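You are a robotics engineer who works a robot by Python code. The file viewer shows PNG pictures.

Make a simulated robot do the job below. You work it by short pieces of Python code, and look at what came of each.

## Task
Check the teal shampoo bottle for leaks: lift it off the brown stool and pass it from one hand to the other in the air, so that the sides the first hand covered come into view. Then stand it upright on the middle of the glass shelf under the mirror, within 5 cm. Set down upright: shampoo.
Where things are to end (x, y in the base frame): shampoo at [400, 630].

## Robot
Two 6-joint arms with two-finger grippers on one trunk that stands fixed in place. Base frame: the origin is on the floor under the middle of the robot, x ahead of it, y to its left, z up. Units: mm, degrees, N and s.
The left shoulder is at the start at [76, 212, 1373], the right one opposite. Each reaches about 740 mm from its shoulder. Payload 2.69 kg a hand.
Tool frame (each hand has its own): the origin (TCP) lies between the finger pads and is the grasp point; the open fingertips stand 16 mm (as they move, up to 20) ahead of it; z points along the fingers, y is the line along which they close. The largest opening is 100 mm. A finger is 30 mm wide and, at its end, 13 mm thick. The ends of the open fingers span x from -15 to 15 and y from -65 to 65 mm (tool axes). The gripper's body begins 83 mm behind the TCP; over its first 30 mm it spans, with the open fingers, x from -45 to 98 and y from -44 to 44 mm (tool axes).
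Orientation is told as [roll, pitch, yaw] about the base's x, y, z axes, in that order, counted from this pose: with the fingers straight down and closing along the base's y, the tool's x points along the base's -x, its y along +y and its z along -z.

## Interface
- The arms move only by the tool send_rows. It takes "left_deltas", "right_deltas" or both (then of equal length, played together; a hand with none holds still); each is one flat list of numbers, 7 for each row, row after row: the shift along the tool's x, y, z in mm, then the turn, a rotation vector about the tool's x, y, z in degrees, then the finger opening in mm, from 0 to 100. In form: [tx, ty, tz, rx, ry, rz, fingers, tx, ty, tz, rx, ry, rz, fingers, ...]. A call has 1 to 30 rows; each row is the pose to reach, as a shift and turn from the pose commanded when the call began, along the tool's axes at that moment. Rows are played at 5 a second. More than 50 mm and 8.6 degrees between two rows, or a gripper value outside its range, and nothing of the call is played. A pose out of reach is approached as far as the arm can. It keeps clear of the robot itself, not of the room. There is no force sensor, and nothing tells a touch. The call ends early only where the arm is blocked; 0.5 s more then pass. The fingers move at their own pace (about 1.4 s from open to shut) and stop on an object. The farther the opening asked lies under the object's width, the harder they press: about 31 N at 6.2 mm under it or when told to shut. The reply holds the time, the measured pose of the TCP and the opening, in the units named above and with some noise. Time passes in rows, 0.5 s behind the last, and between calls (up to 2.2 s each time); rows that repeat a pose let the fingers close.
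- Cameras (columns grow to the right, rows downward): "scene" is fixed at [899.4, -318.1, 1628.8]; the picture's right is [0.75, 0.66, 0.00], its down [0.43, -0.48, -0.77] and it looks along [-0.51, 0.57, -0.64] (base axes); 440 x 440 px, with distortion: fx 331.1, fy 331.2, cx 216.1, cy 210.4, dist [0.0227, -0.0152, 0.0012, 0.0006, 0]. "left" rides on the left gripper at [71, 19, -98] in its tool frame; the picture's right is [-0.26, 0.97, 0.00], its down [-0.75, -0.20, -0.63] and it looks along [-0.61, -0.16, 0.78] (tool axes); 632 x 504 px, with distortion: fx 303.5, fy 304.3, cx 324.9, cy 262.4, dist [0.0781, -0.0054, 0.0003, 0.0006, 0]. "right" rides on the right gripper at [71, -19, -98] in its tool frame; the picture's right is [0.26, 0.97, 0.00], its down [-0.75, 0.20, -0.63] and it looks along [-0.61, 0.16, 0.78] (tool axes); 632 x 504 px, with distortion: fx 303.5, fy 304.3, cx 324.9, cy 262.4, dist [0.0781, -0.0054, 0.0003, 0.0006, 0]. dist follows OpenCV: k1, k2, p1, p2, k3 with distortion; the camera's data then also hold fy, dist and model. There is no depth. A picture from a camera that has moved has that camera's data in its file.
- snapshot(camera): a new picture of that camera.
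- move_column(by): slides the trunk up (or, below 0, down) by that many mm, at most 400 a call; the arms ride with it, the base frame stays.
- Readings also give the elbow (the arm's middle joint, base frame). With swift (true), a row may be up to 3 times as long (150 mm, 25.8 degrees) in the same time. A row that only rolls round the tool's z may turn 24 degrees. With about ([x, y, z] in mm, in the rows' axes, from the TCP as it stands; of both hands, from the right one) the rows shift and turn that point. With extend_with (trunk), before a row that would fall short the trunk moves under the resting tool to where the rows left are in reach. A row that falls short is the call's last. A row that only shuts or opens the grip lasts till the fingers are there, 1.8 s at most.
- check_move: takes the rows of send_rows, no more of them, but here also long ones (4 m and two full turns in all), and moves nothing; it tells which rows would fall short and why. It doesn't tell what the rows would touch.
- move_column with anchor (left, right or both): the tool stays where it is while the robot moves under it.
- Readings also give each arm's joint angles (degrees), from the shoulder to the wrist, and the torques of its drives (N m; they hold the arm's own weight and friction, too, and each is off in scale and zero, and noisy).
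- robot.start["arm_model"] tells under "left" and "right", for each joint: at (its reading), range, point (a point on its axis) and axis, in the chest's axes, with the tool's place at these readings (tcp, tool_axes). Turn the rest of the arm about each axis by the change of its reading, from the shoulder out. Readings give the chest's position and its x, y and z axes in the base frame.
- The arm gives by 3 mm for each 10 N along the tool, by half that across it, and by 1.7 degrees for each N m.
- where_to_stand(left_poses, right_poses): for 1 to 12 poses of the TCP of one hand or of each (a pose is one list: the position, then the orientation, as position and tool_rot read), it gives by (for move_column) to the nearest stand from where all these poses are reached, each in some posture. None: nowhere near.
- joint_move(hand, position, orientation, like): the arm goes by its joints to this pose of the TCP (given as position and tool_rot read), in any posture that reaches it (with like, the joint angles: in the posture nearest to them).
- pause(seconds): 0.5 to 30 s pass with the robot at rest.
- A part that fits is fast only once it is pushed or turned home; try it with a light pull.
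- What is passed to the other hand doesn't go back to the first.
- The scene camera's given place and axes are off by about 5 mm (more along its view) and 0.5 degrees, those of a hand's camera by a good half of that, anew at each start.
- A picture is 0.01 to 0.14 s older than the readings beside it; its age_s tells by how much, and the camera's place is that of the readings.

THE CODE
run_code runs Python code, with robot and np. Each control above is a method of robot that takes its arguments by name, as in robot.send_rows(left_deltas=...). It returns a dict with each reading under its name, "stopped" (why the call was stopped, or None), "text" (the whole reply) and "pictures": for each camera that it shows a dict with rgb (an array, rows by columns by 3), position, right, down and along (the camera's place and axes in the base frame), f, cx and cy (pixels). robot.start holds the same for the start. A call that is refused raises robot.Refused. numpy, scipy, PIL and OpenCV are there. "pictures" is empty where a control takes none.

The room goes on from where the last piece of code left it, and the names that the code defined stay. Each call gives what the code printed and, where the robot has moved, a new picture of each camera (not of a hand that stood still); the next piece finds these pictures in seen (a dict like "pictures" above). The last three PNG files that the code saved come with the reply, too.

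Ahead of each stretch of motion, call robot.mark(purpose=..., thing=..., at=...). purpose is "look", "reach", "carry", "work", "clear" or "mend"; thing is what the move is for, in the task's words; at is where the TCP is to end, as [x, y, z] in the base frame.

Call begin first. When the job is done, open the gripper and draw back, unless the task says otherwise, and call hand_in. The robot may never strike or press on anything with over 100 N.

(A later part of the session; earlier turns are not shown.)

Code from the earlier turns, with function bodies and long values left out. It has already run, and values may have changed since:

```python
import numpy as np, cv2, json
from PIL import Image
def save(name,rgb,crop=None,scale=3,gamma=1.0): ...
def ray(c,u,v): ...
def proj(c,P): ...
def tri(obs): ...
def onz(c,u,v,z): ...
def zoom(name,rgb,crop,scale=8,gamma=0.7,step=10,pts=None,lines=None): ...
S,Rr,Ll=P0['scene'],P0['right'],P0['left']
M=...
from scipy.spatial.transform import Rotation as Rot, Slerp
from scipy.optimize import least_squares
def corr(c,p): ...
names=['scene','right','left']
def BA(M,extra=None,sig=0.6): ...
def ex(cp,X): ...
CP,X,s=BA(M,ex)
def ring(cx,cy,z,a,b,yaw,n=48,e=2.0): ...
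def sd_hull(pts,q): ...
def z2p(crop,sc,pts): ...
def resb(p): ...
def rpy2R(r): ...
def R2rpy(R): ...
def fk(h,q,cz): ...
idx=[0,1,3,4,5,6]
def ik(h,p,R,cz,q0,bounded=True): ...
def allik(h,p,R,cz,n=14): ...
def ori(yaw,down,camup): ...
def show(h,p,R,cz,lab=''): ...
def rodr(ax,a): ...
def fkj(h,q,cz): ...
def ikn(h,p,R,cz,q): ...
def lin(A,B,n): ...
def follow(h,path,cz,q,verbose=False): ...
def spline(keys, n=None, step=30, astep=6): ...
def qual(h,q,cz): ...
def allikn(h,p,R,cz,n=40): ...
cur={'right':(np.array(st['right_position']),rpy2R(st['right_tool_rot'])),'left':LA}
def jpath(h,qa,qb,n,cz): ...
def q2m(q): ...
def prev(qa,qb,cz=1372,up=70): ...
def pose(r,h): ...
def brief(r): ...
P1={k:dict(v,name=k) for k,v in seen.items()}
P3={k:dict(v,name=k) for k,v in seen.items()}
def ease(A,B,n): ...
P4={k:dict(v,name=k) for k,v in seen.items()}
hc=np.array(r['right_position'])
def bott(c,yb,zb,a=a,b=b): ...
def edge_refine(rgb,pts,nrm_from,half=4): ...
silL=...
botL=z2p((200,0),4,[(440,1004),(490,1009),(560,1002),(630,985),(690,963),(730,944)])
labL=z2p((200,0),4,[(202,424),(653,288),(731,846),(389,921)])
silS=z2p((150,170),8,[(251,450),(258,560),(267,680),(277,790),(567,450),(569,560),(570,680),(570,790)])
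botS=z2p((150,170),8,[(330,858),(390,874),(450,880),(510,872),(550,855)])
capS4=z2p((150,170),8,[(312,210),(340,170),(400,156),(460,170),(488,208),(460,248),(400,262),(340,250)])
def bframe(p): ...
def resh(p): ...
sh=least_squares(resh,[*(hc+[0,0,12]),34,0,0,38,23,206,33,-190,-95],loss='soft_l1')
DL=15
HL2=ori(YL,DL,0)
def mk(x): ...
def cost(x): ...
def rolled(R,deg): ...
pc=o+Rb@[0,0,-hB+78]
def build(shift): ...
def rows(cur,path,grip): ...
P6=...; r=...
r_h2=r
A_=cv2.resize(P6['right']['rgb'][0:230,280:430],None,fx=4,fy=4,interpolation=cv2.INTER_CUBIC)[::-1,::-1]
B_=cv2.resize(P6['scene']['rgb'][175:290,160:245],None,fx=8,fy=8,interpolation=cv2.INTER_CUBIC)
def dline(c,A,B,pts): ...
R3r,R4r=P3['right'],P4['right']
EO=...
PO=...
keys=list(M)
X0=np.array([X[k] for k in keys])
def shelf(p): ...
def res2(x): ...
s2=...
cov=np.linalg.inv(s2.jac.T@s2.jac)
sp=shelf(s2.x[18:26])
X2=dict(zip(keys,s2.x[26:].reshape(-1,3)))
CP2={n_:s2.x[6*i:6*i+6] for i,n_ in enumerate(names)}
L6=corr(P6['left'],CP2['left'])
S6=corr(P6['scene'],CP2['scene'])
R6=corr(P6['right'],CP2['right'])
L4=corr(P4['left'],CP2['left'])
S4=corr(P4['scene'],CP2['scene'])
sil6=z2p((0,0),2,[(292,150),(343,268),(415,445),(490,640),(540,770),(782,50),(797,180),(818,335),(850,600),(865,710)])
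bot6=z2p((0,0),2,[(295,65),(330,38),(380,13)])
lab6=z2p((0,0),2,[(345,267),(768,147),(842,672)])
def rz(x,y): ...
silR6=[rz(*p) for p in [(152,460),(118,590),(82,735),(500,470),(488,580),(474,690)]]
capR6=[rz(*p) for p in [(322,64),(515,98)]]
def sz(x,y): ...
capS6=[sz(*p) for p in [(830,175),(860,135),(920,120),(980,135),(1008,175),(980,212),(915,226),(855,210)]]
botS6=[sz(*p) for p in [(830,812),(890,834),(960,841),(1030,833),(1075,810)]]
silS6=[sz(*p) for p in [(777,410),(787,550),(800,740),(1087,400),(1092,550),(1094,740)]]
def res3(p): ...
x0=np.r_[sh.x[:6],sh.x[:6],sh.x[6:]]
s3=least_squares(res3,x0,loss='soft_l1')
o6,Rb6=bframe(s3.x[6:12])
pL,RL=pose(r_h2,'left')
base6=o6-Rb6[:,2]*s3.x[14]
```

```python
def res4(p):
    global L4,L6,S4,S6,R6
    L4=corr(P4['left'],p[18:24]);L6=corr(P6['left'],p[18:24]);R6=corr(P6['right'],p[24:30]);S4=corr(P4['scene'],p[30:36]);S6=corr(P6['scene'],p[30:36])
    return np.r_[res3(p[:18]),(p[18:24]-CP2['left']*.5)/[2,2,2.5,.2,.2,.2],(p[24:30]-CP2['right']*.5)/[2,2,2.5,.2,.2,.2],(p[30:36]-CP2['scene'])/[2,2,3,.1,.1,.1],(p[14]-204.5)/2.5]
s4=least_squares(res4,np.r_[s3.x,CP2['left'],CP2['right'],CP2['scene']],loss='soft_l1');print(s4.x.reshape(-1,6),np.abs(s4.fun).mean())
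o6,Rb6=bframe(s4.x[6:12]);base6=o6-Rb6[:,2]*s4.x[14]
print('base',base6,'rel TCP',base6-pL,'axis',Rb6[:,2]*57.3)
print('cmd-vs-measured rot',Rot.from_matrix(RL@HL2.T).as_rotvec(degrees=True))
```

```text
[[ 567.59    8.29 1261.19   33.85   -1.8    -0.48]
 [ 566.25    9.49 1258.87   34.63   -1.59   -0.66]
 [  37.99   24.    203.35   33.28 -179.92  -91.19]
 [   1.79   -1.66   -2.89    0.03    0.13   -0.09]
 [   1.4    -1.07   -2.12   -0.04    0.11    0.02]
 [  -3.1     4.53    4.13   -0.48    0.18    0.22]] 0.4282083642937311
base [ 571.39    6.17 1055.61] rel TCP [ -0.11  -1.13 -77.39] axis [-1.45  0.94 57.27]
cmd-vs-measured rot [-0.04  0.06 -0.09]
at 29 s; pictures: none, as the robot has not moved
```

```python
N=np.array([np.cos(np.radians(45.44)),np.sin(np.radians(45.44)),0]);Tt=np.array([-N[1],N[0],0])
def nz(c,u,v):
    o_,d_=ray(corr(c,CP2[c['name']]),u,v);return np.array([o_@N,o_[2]]),np.array([d_@N,d_[2]])
obs=[(S,*z2p((240,90),8,[(660,228)])[0]),(S,*z2p((240,90),8,[(560,110)])[0]),(R3r,*z2p((460,250),7,[(700,812)])[0]),(R3r,*z2p((460,250),7,[(1150,905)])[0]),(R4r,*z2p((420,0),5,[(200,1030)])[0])]
for nn in (760,770,780,790):
    print(nn,[round(o_[1]+d_[1]*(nn-o_[0])/d_[0]) for o_,d_ in [nz(*ob) for ob in obs]])
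PL3=ori(45.4,DL+.7,0)
tgt=np.array([402,631,1067+77.4]);print(tgt@N)
keys_=[(pc,HL2),(np.array([533,186,1160.]),ori(-25.5,DL,0)),(np.array([440,434,1194.]),ori(19.8,DL,0)),(np.array([375,580,1197.]),ori(42,DL+.5,0)),(tgt+[0,0,48]-4*N,PL3)]
carry=spline(keys_,n=40)
s_=np.r_[.4,.8,np.ones(15),.8,.6,.45,.3];u=np.cumsum(s_)/s_.sum()
dense=[(pc,HL2)]+spline(keys_,n=400)
path=[dense[int(round(x*400))] for x in u]+[(tgt+[0,0,33],PL3),(tgt+[0,0,19],PL3),(tgt+[0,0,13],PL3)]
q,i=follow('left',path,1372,r['left_joint angles']);print(q.round(0),i)
for p,R in path: print(p.round(0),'n',round(p@N),'base z',round(p[2]-77.4))
rw=rows(cur['left'],path,60);print(robot.check_move(left_deltas=rw)['text'])
A_=np.array(rw).reshape(-1,7);print(np.linalg.norm(np.diff(A_[:,:3],axis=0),axis=1).max(),np.linalg.norm(np.diff(A_[:,3:6],axis=0),axis=1).max())
```

```text
760 [1216, 1209, 1181, 1182, 1195]
770 [1205, 1198, 1186, 1186, 1194]
780 [1193, 1186, 1190, 1191, 1193]
790 [1182, 1175, 1194, 1195, 1193]
731.6632679200375
[-18.  59.   0.  96. -23. -44.  94.] {'err': np.float64(0.2), 'smin': 33, 'marg': 14, 'step': 16, 'trav': 512}
[ 567.   21. 1136.] n 413 base z 1059
[ 562.   49. 1140.] n 429 base z 1063
[ 555.   85. 1145.] n 450 base z 1068
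[ 547.  120. 1150.] n 470 base z 1073
[ 540.  156. 1155.] n 490 base z 1078
[ 532.  189. 1160.] n 508 base z 1083
[ 524.  224. 1166.] n 527 base z 1088
[ 516.  258. 1171.] n 546 base z 1094
[ 506.  292. 1176.] n 563 base z 1099
[ 494.  326. 1181.] n 579 base z 1104
[ 481.  358. 1186.] n 593 base z 1108
[ 465.  392. 1190.] n 605 base z 1112
[ 445.  426. 1193.] n 616 base z 1116
[ 423.  459. 1196.] n 624 base z 1119
[ 400.  493. 1198.] n 632 base z 1120
[ 382.  525. 1199.] n 642 base z 1121
[ 373.  558. 1198.] n 660 base z 1121
[ 376.  585. 1197.] n 681 base z 1119
[ 385.  604. 1195.] n 701 base z 1117
[ 393.  618. 1194.] n 716 base z 1116
[ 399.  628. 1192.] n 728 base z 1115
[ 402.  631. 1177.] n 732 base z 1100
[ 402.  631. 1163.] n 732 base z 1086
[ 402.  631. 1157.] n 732 base z 1080
every row is in reach
40.743531868093065 6.430393673495095
at 29 s; pictures: scene
```

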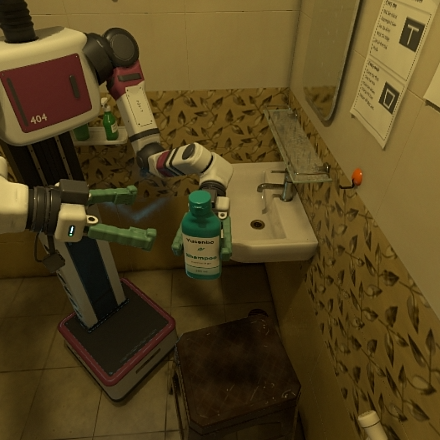

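```python
robot.mark(purpose='carry',thing='teal shampoo bottle',at=[float(v) for v in tgt])
r=robot.send_rows(left_deltas=rw);brief(r);cur['left']=path[-1];print(path[-1][0],R2rpy(PL3))
```

```text
time: 34.2
left_position: [400.5, 631.9, 1158.2]
left_tool_rot: [-0.4, -74.3, 45.6]
left_grip_width: 78.0
left_joint angles: [-18.4, 59.8, 0.0, 96.6, -22.9, -44.1, 94.5]
left_joint torques: [5.2, 12.09, 0.04, 2.64, -1.02, -0.04, 0.02]
left_elbow: [21.3, 463.2, 1230.5]
right_position: [529.9, -101.2, 1268.4]
right_tool_rot: [0.4, -65.1, 65.7]
right_grip_width: 100.0
right_joint angles: [37.0, 25.4, 0.0, 115.9, 73.8, -85.0, -16.7]
right_joint torques: [11.29, 7.54, 1.35, 1.7, -0.24, 0.77, -0.16]
right_elbow: [274.1, -315.0, 1187.9]
left joints allow a turn about the tool's z of: [260.0, -70.0]
trunk travel left (down, up): [-930.0, 10.0]
chest position: [0.1, 0.8, 1371.9]
chest axes: [[1.0, 0.0, -0.0005], [0.0, 1.0, -0.0007], [0.0005, 0.0007, 1.0]]
[ 402.   631.  1157.4] [  0.  -74.3  45.4]
at 34 s; pictures: scene, left
```

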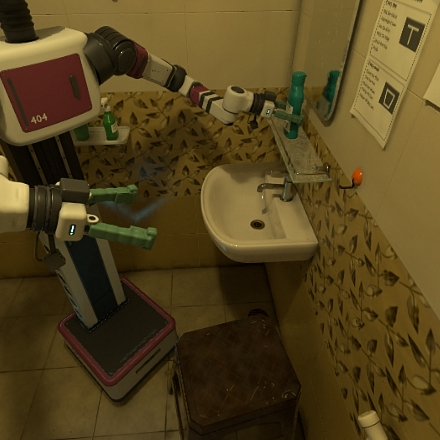

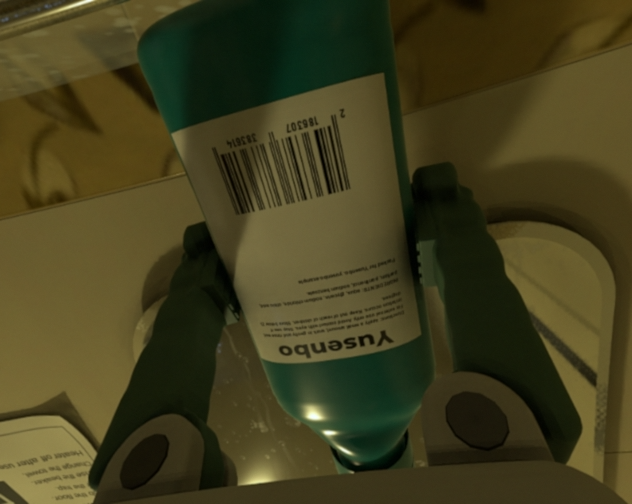

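```python
P7={k:dict(v,name=k) for k,v in seen.items()};r7=r
cl=s4.x[18:24];L7=corr(P7['left'],cl);S7=corr(P7['scene'],CP2['scene'])
f=lambda a_,t_,z_:N*a_+Tt*t_+[0,0,z_]
tc=tgt@Tt
ln=lambda a_,z_,d=170:np.linspace(f(a_,tc-d,z_),f(a_,tc+d,z_),40)
zoom('a.png',P7['left']['rgb'],(0,0,240,230),5,gamma=.55,step=20,lines=[proj(L7,ln(794.6,1067)),proj(L7,ln(684.6,1087,45))])
pL,RL=pose(r,'left');bz=pL-[0,0,77.4]
zoom('b.png',P7['scene']['rgb'],(250,60,340,190),9,gamma=.6,lines=[proj(S7,ring(bz[0],bz[1],bz[2],38.5,23,135.4))])
print(L7['position'],L7['position']@N)
```

```text
[ 304.11  563.26 1113.07] 614.7132477852655
at 34 s; pictures: a.png, b.png
```

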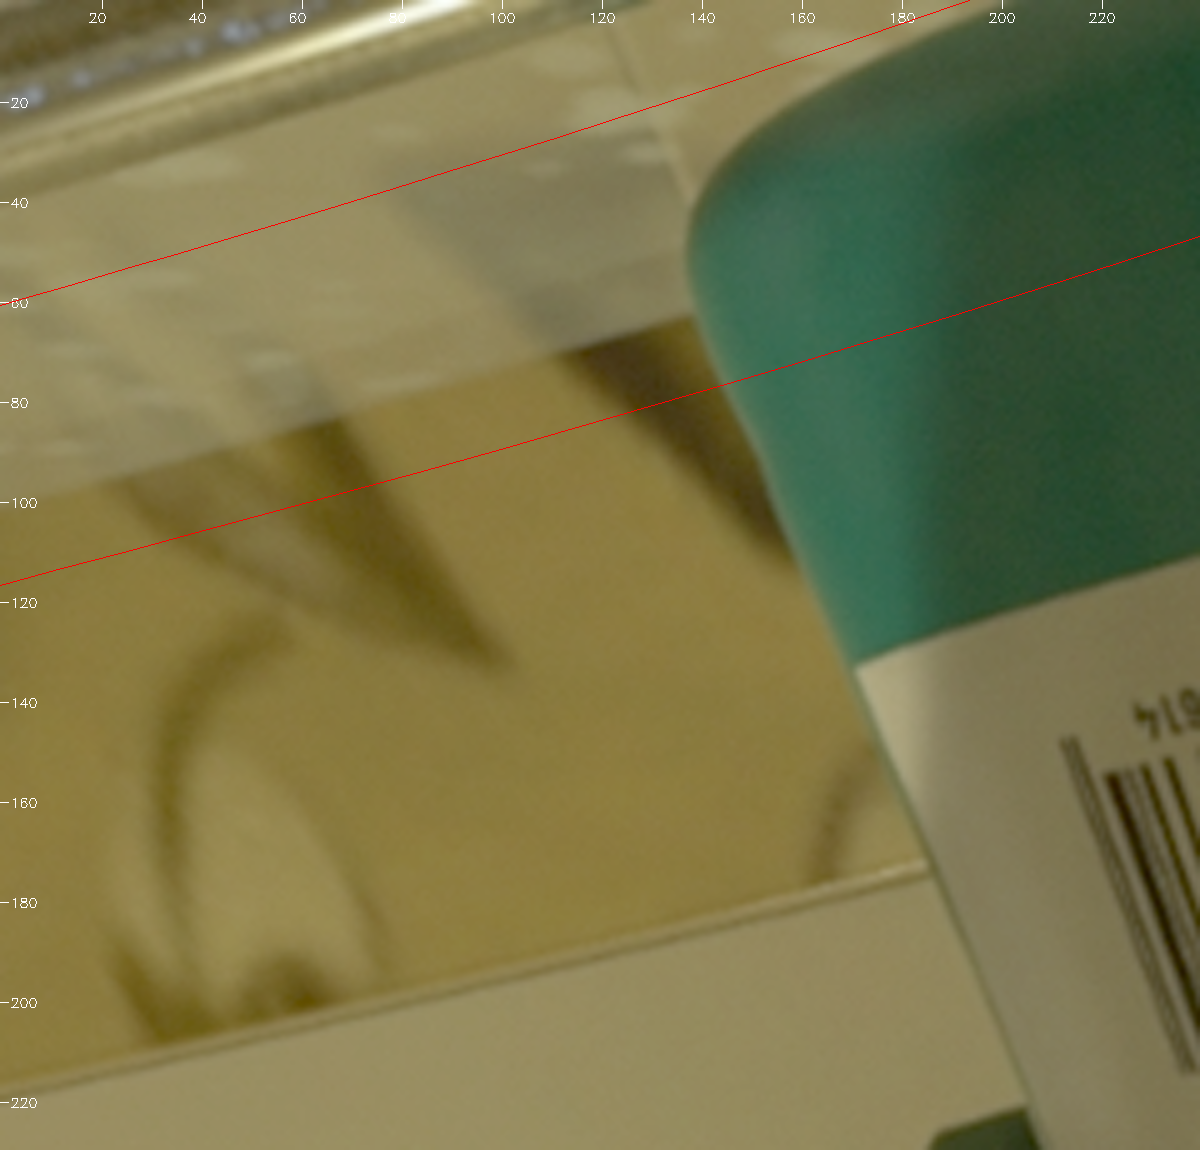

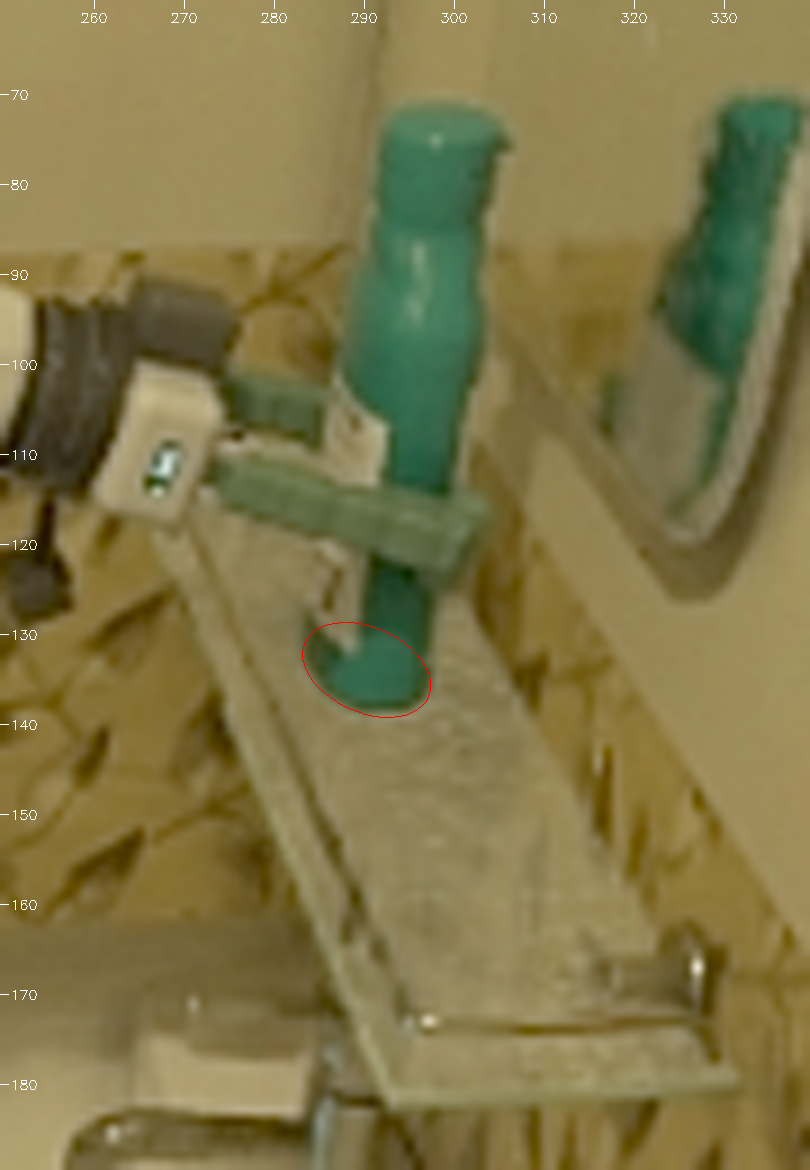

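```python
def zat(c,u,v,nn):
    o_,d_=ray(c,u,v);return (o_+d_*(nn-o_@N)/(d_@N))[2].round(1)
bk=z2p((0,0),5,[(10,498),(340,417),(690,316)]);rl=z2p((0,0),5,[(20,125),(200,70),(400,8)]);rlt=z2p((0,0),5,[(10,198),(300,105),(640,2)]);til=z2p((0,0),5,[(20,1085),(500,972),(900,876)])
for nn in (788,794.6,800): print('back',nn,[zat(L7,*p,nn) for p in bk],'tile edge',[zat(L7,*p,nn) for p in til])
for nn in (680,684.6,690): print('rail',nn,[zat(L7,*p,nn) for p in rl],[zat(L7,*p,nn) for p in rlt])
print('base edge near face',[zat(L7,*p,pL@N-k) for p,k in zip(z2p((0,0),5,[(730,150),(830,68),(985,2)]),(13,19,23))],'expected',bz[2])
# tile edge height as other cameras see it
for c,pts in ((R3r,z2p((460,250),7,[(20,408),(400,480)])),(R4r,z2p((420,0),5,[(60,805),(620,1010)])),(Ll,z2p((480,60),5,[(345,1208),(750,955)])),(P1['right'],[(260,92.5),(440,135)])):
    for cc in (CP2[c['name']],s4.x[18:24] if c['name']=='left' else s4.x[24:30]):
        print(c['name'],[[zat(corr(c,cc),*p,nn) for p in pts] for nn in (790,795,800)])
```

```text
back 788 [np.float64(1062.3), np.float64(1063.0), np.float64(1063.1)] tile edge [np.float64(1114.8), np.float64(1114.6), np.float64(1114.8)]
back 794.6 [np.float64(1060.4), np.float64(1061.1), np.float64(1061.2)] tile edge [np.float64(1114.8), np.float64(1114.7), np.float64(1114.8)]
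back 800 [np.float64(1058.8), np.float64(1059.5), np.float64(1059.6)] tile edge [np.float64(1114.9), np.float64(1114.7), np.float64(1114.9)]
rail 680 [np.float64(1084.5), np.float64(1084.6), np.float64(1084.6)] [np.float64(1086.2), np.float64(1086.1), np.float64(1086.2)]
rail 684.6 [np.float64(1082.5), np.float64(1082.5), np.float64(1082.6)] [np.float64(1084.3), np.float64(1084.2), np.float64(1084.3)]
rail 690 [np.float64(1080.2), np.float64(1080.2), np.float64(1080.2)] [np.float64(1082.1), np.float64(1081.9), np.float64(1082.1)]
base edge near face [np.float64(1077.0), np.float64(1077.4), np.float64(1078.4)] expected 1080.8
right [[np.float64(1122.3), np.float64(1120.5)], [np.float64(1123.8), np.float64(1122.0)], [np.float64(1125.2), np.float64(1123.4)]]
right [[np.float64(1119.2), np.float64(1117.5)], [np.float64(1120.6), np.float64(1118.9)], [np.float64(1122.1), np.float64(1120.4)]]
right [[np.float64(1124.3), np.float64(1129.4)], [np.float64(1123.2), np.float64(1128.4)], [np.float64(1122.2), np.float64(1127.4)]]
right [[np.float64(1122.8), np.float64(1128.0)], [np.float64(1121.7), np.float64(1127.0)], [np.float64(1120.7), np.float64(1126.0)]]
left [[np.float64(1126.7), np.float64(1127.5)], [np.float64(1123.2), np.float64(1124.0)], [np.float64(1119.6), np.float64(1120.4)]]
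left [[np.float64(1123.0), np.float64(1123.6)], [np.float64(1119.4), np.float64(1120.0)], [np.float64(1115.8), np.float64(1116.4)]]
right [[np.float64(578.5), np.float64(563.7)], [np.float64(577.4), np.float64(562.5)], [np.float64(576.3), np.float64(561.3)]]
right [[np.float64(576.9), np.float64(562.6)], [np.float64(575.8), np.float64(561.4)], [np.float64(574.8), np.float64(560.2)]]
at 34 s; pictures: none, as the robot has not moved
```

```python
p0=cur['left'][0];pd=p0-[0,0,16.5]
path=[(p0-[0,0,d],PL3) for d in (6,11,14.5,16.5)]
robot.mark(purpose='carry',thing='teal shampoo bottle',at=[float(v) for v in pd])
r=robot.send_rows(left_deltas=rows(cur['left'],path,60));brief(r);cur['left']=path[-1]
J=fkj('left',np.array(r['left_joint angles']),1372)[2];print('dz/dq (m)',J[2]/1000,'dtau',np.array(r['left_joint torques'])[idx]-np.array(r7['left_joint torques'])[idx])
```

```text
time: 35.3
left_position: [401.7, 631.1, 1142.0]
left_tool_rot: [-0.4, -74.3, 45.6]
left_grip_width: 78.0
left_joint angles: [-17.0, 56.3, 0.0, 93.7, -26.0, -41.9, 94.0]
left_joint torques: [6.21, 10.92, 0.04, 2.75, -0.91, -0.05, -0.05]
left_elbow: [26.9, 451.3, 1214.2]
right_position: [529.7, -101.5, 1268.4]
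right_tool_rot: [0.4, -65.1, 65.7]
right_grip_width: 100.0
right_joint angles: [37.0, 25.4, 0.0, 115.9, 73.8, -85.0, -16.7]
right_joint torques: [11.02, 6.78, 1.41, 1.86, -0.28, 0.74, -0.12]
right_elbow: [274.1, -315.0, 1187.9]
left joints allow a turn about the tool's z of: [260.0, -70.0]
trunk travel left (down, up): [-930.0, 10.0]
chest position: [-0.1, 0.7, 1372.0]
chest axes: [[1.0, 0.0, -0.0003], [0.0, 1.0, -0.0006], [0.0003, 0.0006, 1.0]]
dz/dq (m) [ 0.32  0.37  0.18 -0.14 -0.01 -0.  ] dtau [ 1.01 -1.17  0.11  0.11 -0.01 -0.07]
at 35 s; pictures: scene, left
```

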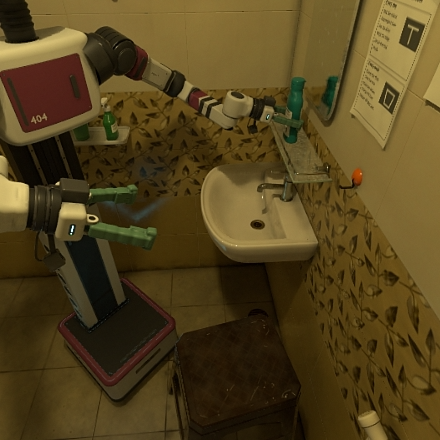

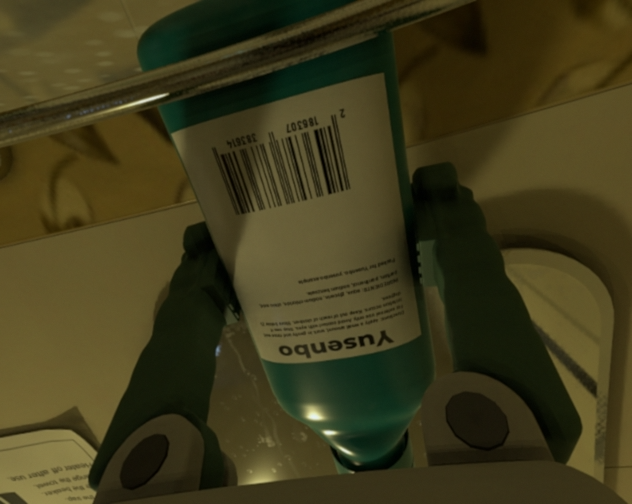

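```python
P8={k:dict(v,name=k) for k,v in seen.items()};r8=r
L8=corr(P8['left'],cl)
zoom('a.png',P8['left']['rgb'],(0,0,240,200),5,gamma=.5,step=20)
zoom('b.png',P7['left']['rgb'],(0,0,240,200),5,gamma=.5,step=20)
print(L7['position'],L8['position'],L7['along'],L8['along'])
# label shift in the grip
g7=cv2.cvtColor(P7['left']['rgb'],cv2.COLOR_RGB2GRAY).astype(np.float32);g8=cv2.cvtColor(P8['left']['rgb'],cv2.COLOR_RGB2GRAY).astype(np.float32)
for box in ((200,110,360,220),(260,260,410,365)):
    x0,y0,x1,y1=box;print(cv2.phaseCorrelate(g7[y0:y1,x0:x1].copy(),g8[y0:y1,x0:x1].copy(),cv2.createHanningWindow((x1-x0,y1-y0),cv2.CV_32F)))
```

```text
[ 304.11  563.26 1113.07] [ 304.11  561.36 1097.07] [0.75 0.54 0.38] [0.75 0.54 0.38]
((-0.02346356564295604, 0.016079407711806937), 0.8744333669543266)
((0.0059287940658521165, 0.02446588473064537), 0.9322740512424045)
at 35 s; pictures: a.png, b.png
```

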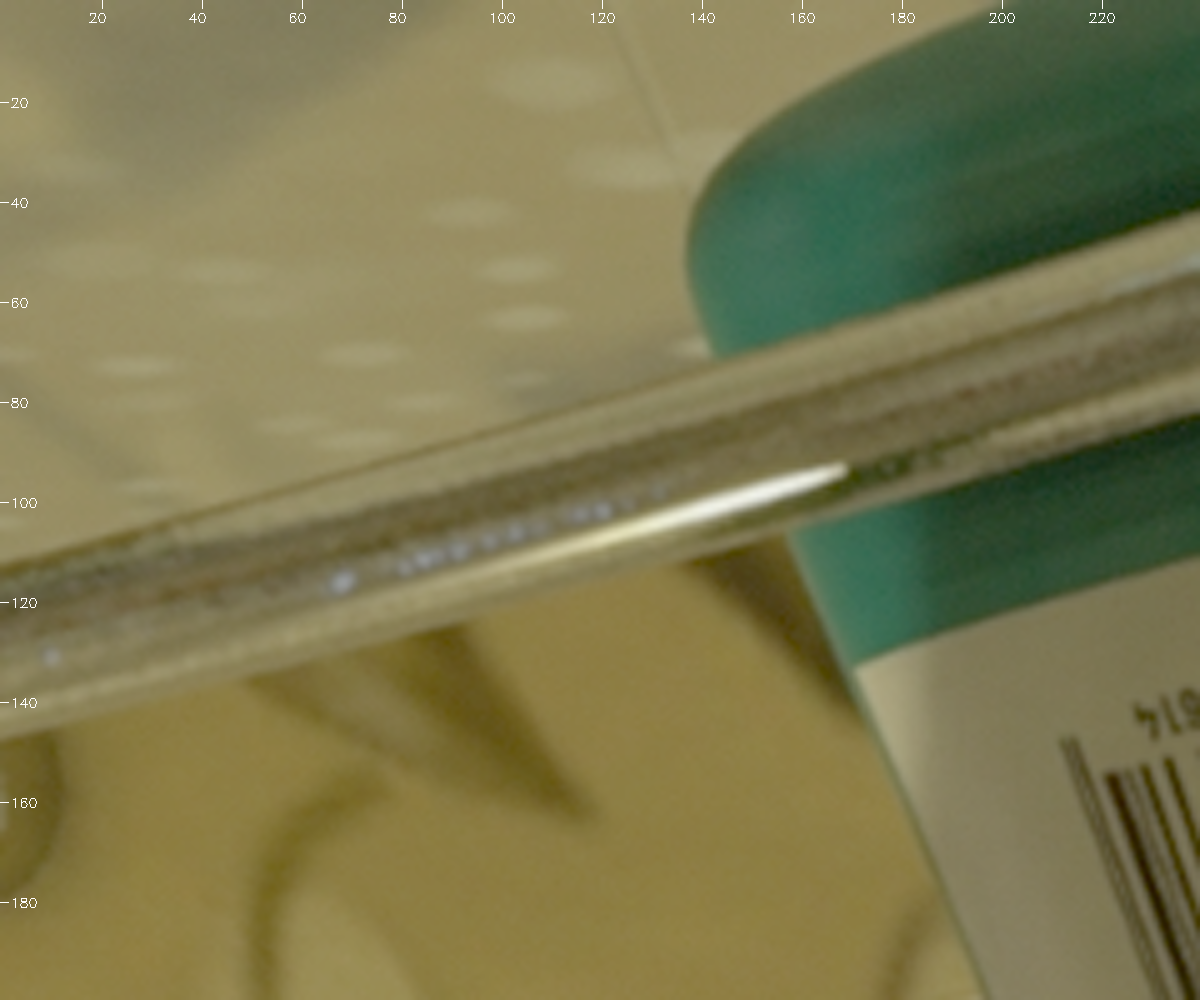

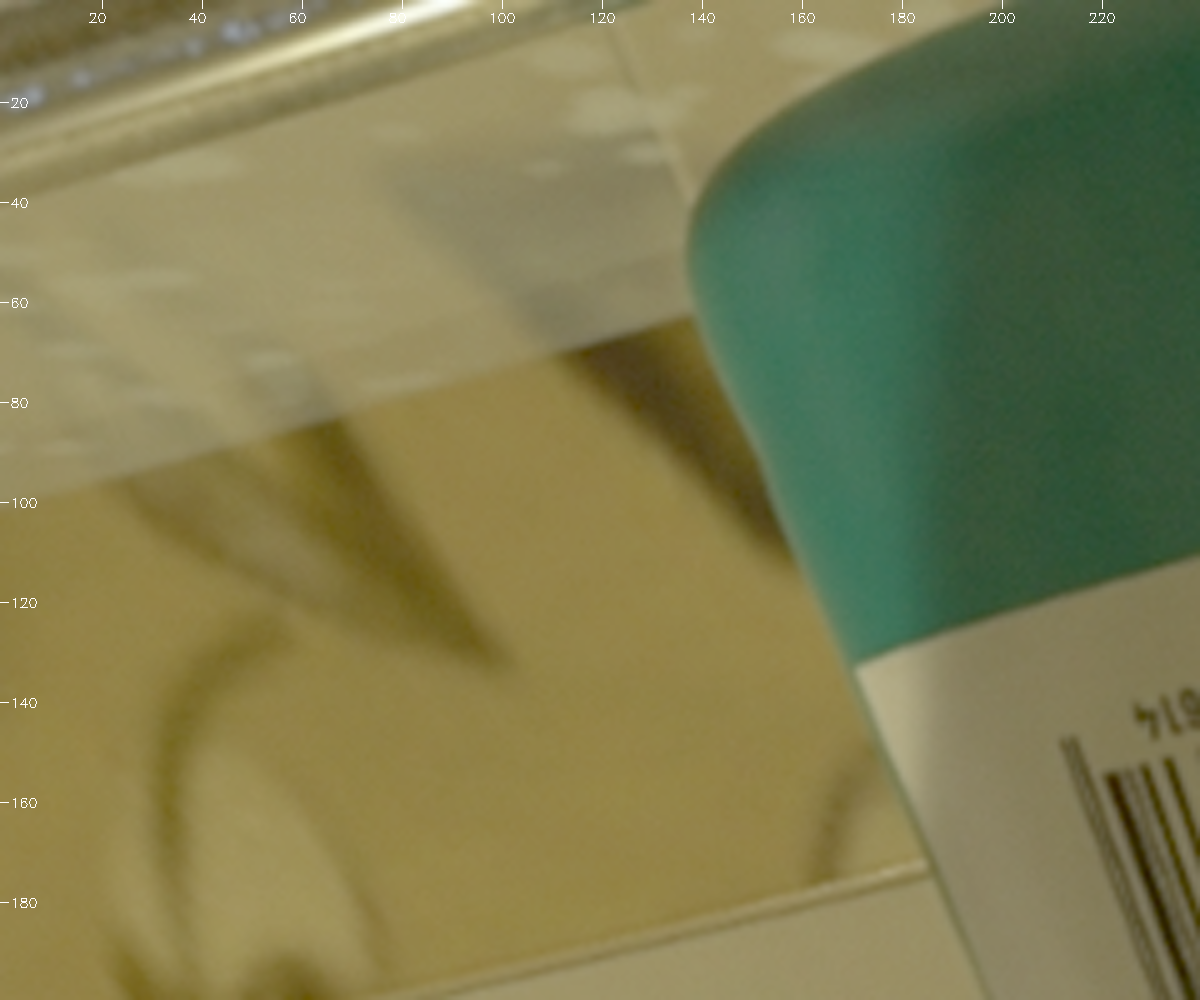

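```python
Z=lambda x,y:z2p((0,0),5,[(x,y)])[0]
for nm,a7,a8 in (('leaf tip',(515,662),(598,813)),('leaf2',(300,620),(395,785)),('spot',(397,130),(525,380)),('spot2',(620,110),(715,347)),('spot3',(180,167),(358,440)),('spot3b',(180,167),(305,425))):
    X_,e=tri([(L7,*Z(*a7)),(L8,*Z(*a8))]);print(nm,X_,round(X_@N,1),e)
# rectify both pictures onto candidate glass planes and correlate
def rect(c,img,z):
    nn,t_=np.meshgrid(np.arange(715,775,.5),np.arange(-150,-20,.5),indexing='ij')
    P=nn[...,None]*N+(t_[...,None]+tc)*Tt+[0,0,z];uv=proj(c,P.reshape(-1,3)).reshape(*nn.shape,2).astype(np.float32)
    return cv2.remap(img,uv[...,0],uv[...,1],cv2.INTER_LINEAR),uv
m7=np.zeros((504,632),np.uint8);cv2.fillPoly(m7,[np.array([(2,42),(130,4),(170,4),(132,35),(132,58),(2,94)])],1)
m8=np.zeros((504,632),np.uint8);cv2.fillPoly(m8,[np.array([(2,2),(170,2),(132,35),(134,68),(2,108)])],1)
hp=lambda g_:cv2.GaussianBlur(g_,(0,0),1)-cv2.GaussianBlur(g_,(0,0),4)
for z in np.arange(1052,1072,1.5):
    a7,_=rect(L7,hp(g7),z);a8,_=rect(L8,hp(g8),z);m=(rect(L7,m7,z)[0]>0)&(rect(L8,m8,z)[0]>0)
    print(z,m.sum(),round(np.corrcoef(a7[m],a8[m])[0,1],2) if m.sum()>50 else None)
print('base edge',[zat(L8,*p,pose(r8,'left')[0]@N-k) for p,k in zip(z2p((0,0),5,[(730,150),(830,68),(985,2)]),(13,19,23))])
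```

```text
leaf tip [ 525.1  598.  1085. ] 794.5 [0.8, 0.8]
leaf2 [ 525.2  582.2 1078.6] 783.3 [1.0, 1.0]
spot [ 472.   599.7 1056.3] 758.5 [0.8, 0.8]
spot2 [ 470.7  614.9 1055.1] 768.4 [1.3, 1.3]
spot3 [ 463.8  585.  1061.4] 742.2 [0.2, 0.2]
spot3b [ 473.6  585.  1058.2] 749.1 [1.5, 1.5]
1052.0 1986 -0.26
1053.5 1836 -0.2
1055.0 1436 -0.13
1056.5 1066 -0.18
1058.0 720 -0.24
1059.5 413 0.08
1061.0 129 0.52
1062.5 2 None
1064.0 0 None
1065.5 0 None
1067.0 0 None
1068.5 0 None
1070.0 0 None
1071.5 0 None
base edge [np.float64(1060.5), np.float64(1060.8), np.float64(1061.9)]
at 35 s; pictures: none, as the robot has not moved
```

```python
p0=cur['left'][0];ps_=p0-[0,0,2]
robot.mark(purpose='carry',thing='teal shampoo bottle',at=[float(v) for v in ps_])
r=robot.send_rows(left_deltas=rows(cur['left'],[(ps_,PL3)],60));cur['left']=(ps_,PL3)
print(r['left_position'],r['left_tool_rot'],r['left_joint torques'])
endp=ps_-135*N
path=[(ps_,PL3)]+[(ps_-d*N,PL3) for d in (10,32,62,95,122,135)]
print(follow('left',path,1372,r['left_joint angles']))
rw=rows(cur['left'],path,100);c=robot.check_move(left_deltas=rw);print(c['text'])
if 'every row is in reach' in c['text']:
    robot.mark(purpose='clear',thing='teal shampoo bottle',at=[float(v) for v in endp])
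    r=robot.send_rows(left_deltas=rw);brief(r);cur['left']=path[-1]
```

```text
[401.6, 630.9, 1142.0] [-0.5, -74.7, 46.0] [4.08, 9.79, 0.09, 2.47, -0.33, 0.13, -0.15]
(array([-37.28,  48.52,   0.  , 120.75, -38.58, -55.38,  96.55]), {'err': np.float64(0.2), 'smin': 54, 'marg': 23, 'step': 7, 'trav': 90})
every row is in reach
time: 38.8
left_position: [306.9, 534.6, 1138.9]
left_tool_rot: [-0.5, -74.6, 46.0]
left_grip_width: 100.0
left_joint angles: [-37.4, 48.4, 0.0, 120.7, -38.8, -55.3, 96.8]
left_joint torques: [-0.05, 6.36, 0.03, 2.99, -0.8, 0.01, 0.01]
left_elbow: [-68.4, 414.3, 1219.7]
right_position: [529.5, -103.4, 1269.6]
right_tool_rot: [0.5, -65.2, 65.6]
right_grip_width: 100.0
right_joint angles: [37.0, 25.5, 0.0, 115.9, 73.8, -85.0, -16.7]
right_joint torques: [11.42, 6.59, 1.44, 1.73, -0.27, 0.7, -0.13]
right_elbow: [274.1, -315.0, 1187.9]
left joints allow a turn about the tool's z of: [270.0, -70.0]
trunk travel left (down, up): [-930.0, 10.0]
chest position: [0.1, -0.5, 1373.0]
chest axes: [[1.0, 0.0, 0.0001], [0.0, 1.0, 0.0001], [-0.0001, -0.0001, 1.0]]
at 39 s; pictures: scene, left
```

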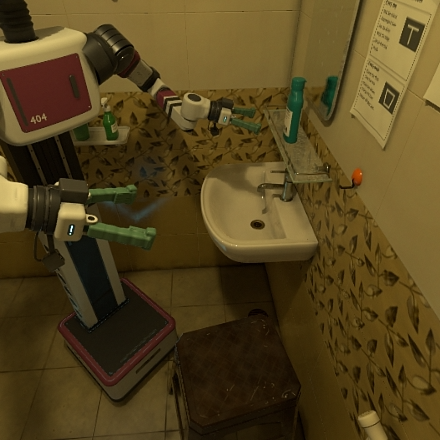

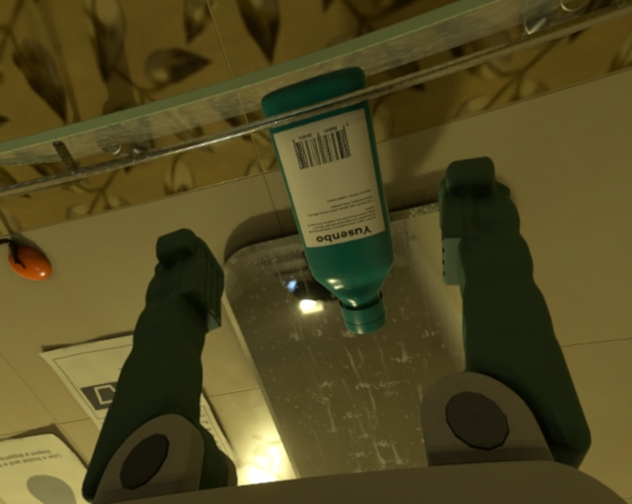

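```python
P9={k:dict(v,name=k) for k,v in seen.items()};L9=corr(P9['left'],cl);S9=corr(P9['scene'],CP2['scene'])
RG=[ring(401.5,631,1064,38,23,135.6),ring(401.5,631,1064+142,38,23,135.6),ring(401.5,631,1064+204,19.7,19.7,0)]
zoom('a.png',P9['left']['rgb'],(230,40,430,350),3,gamma=.6,step=40,lines=[proj(L9,g_) for g_ in RG])
zoom('b.png',P9['scene']['rgb'],(240,60,345,190),7,gamma=.6,lines=[proj(S9,g_) for g_ in RG])
print('cap top',tri([(L9,367,327),(S9,298.3,79)]))
```

```text
cap top (array([ 399. ,  627.2, 1268.8]), [2.4, 2.4])
at 39 s; pictures: a.png, b.png
```

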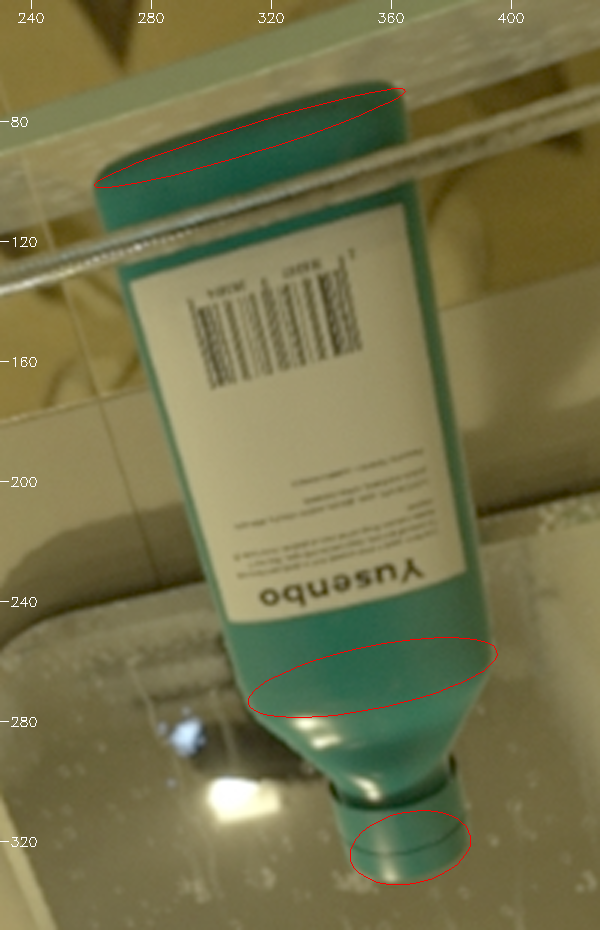

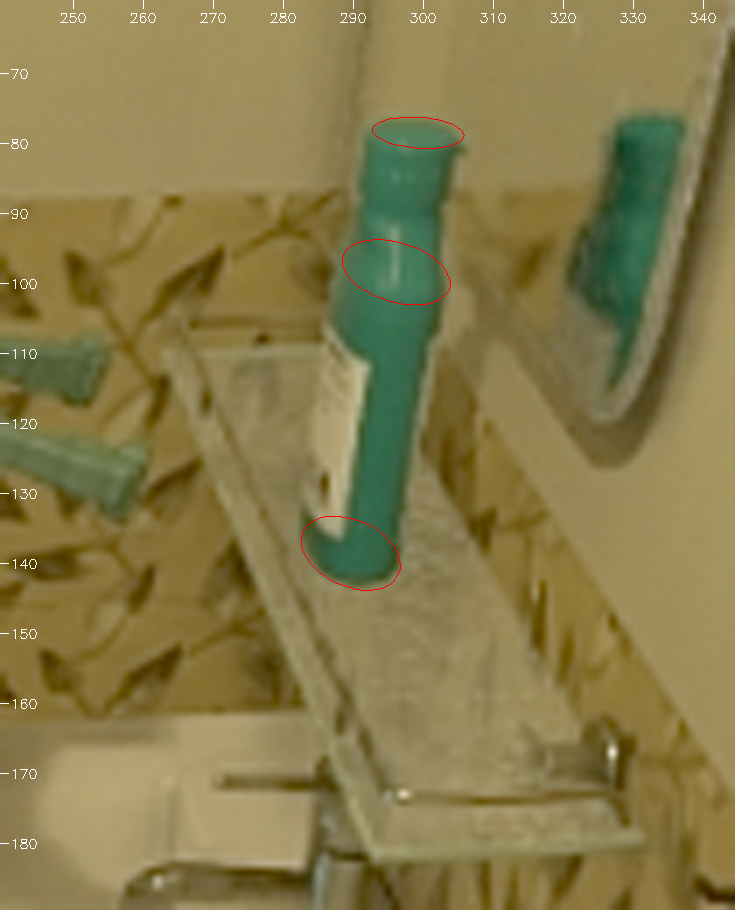

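Request:
hand_in()

```text
Handed in.
```

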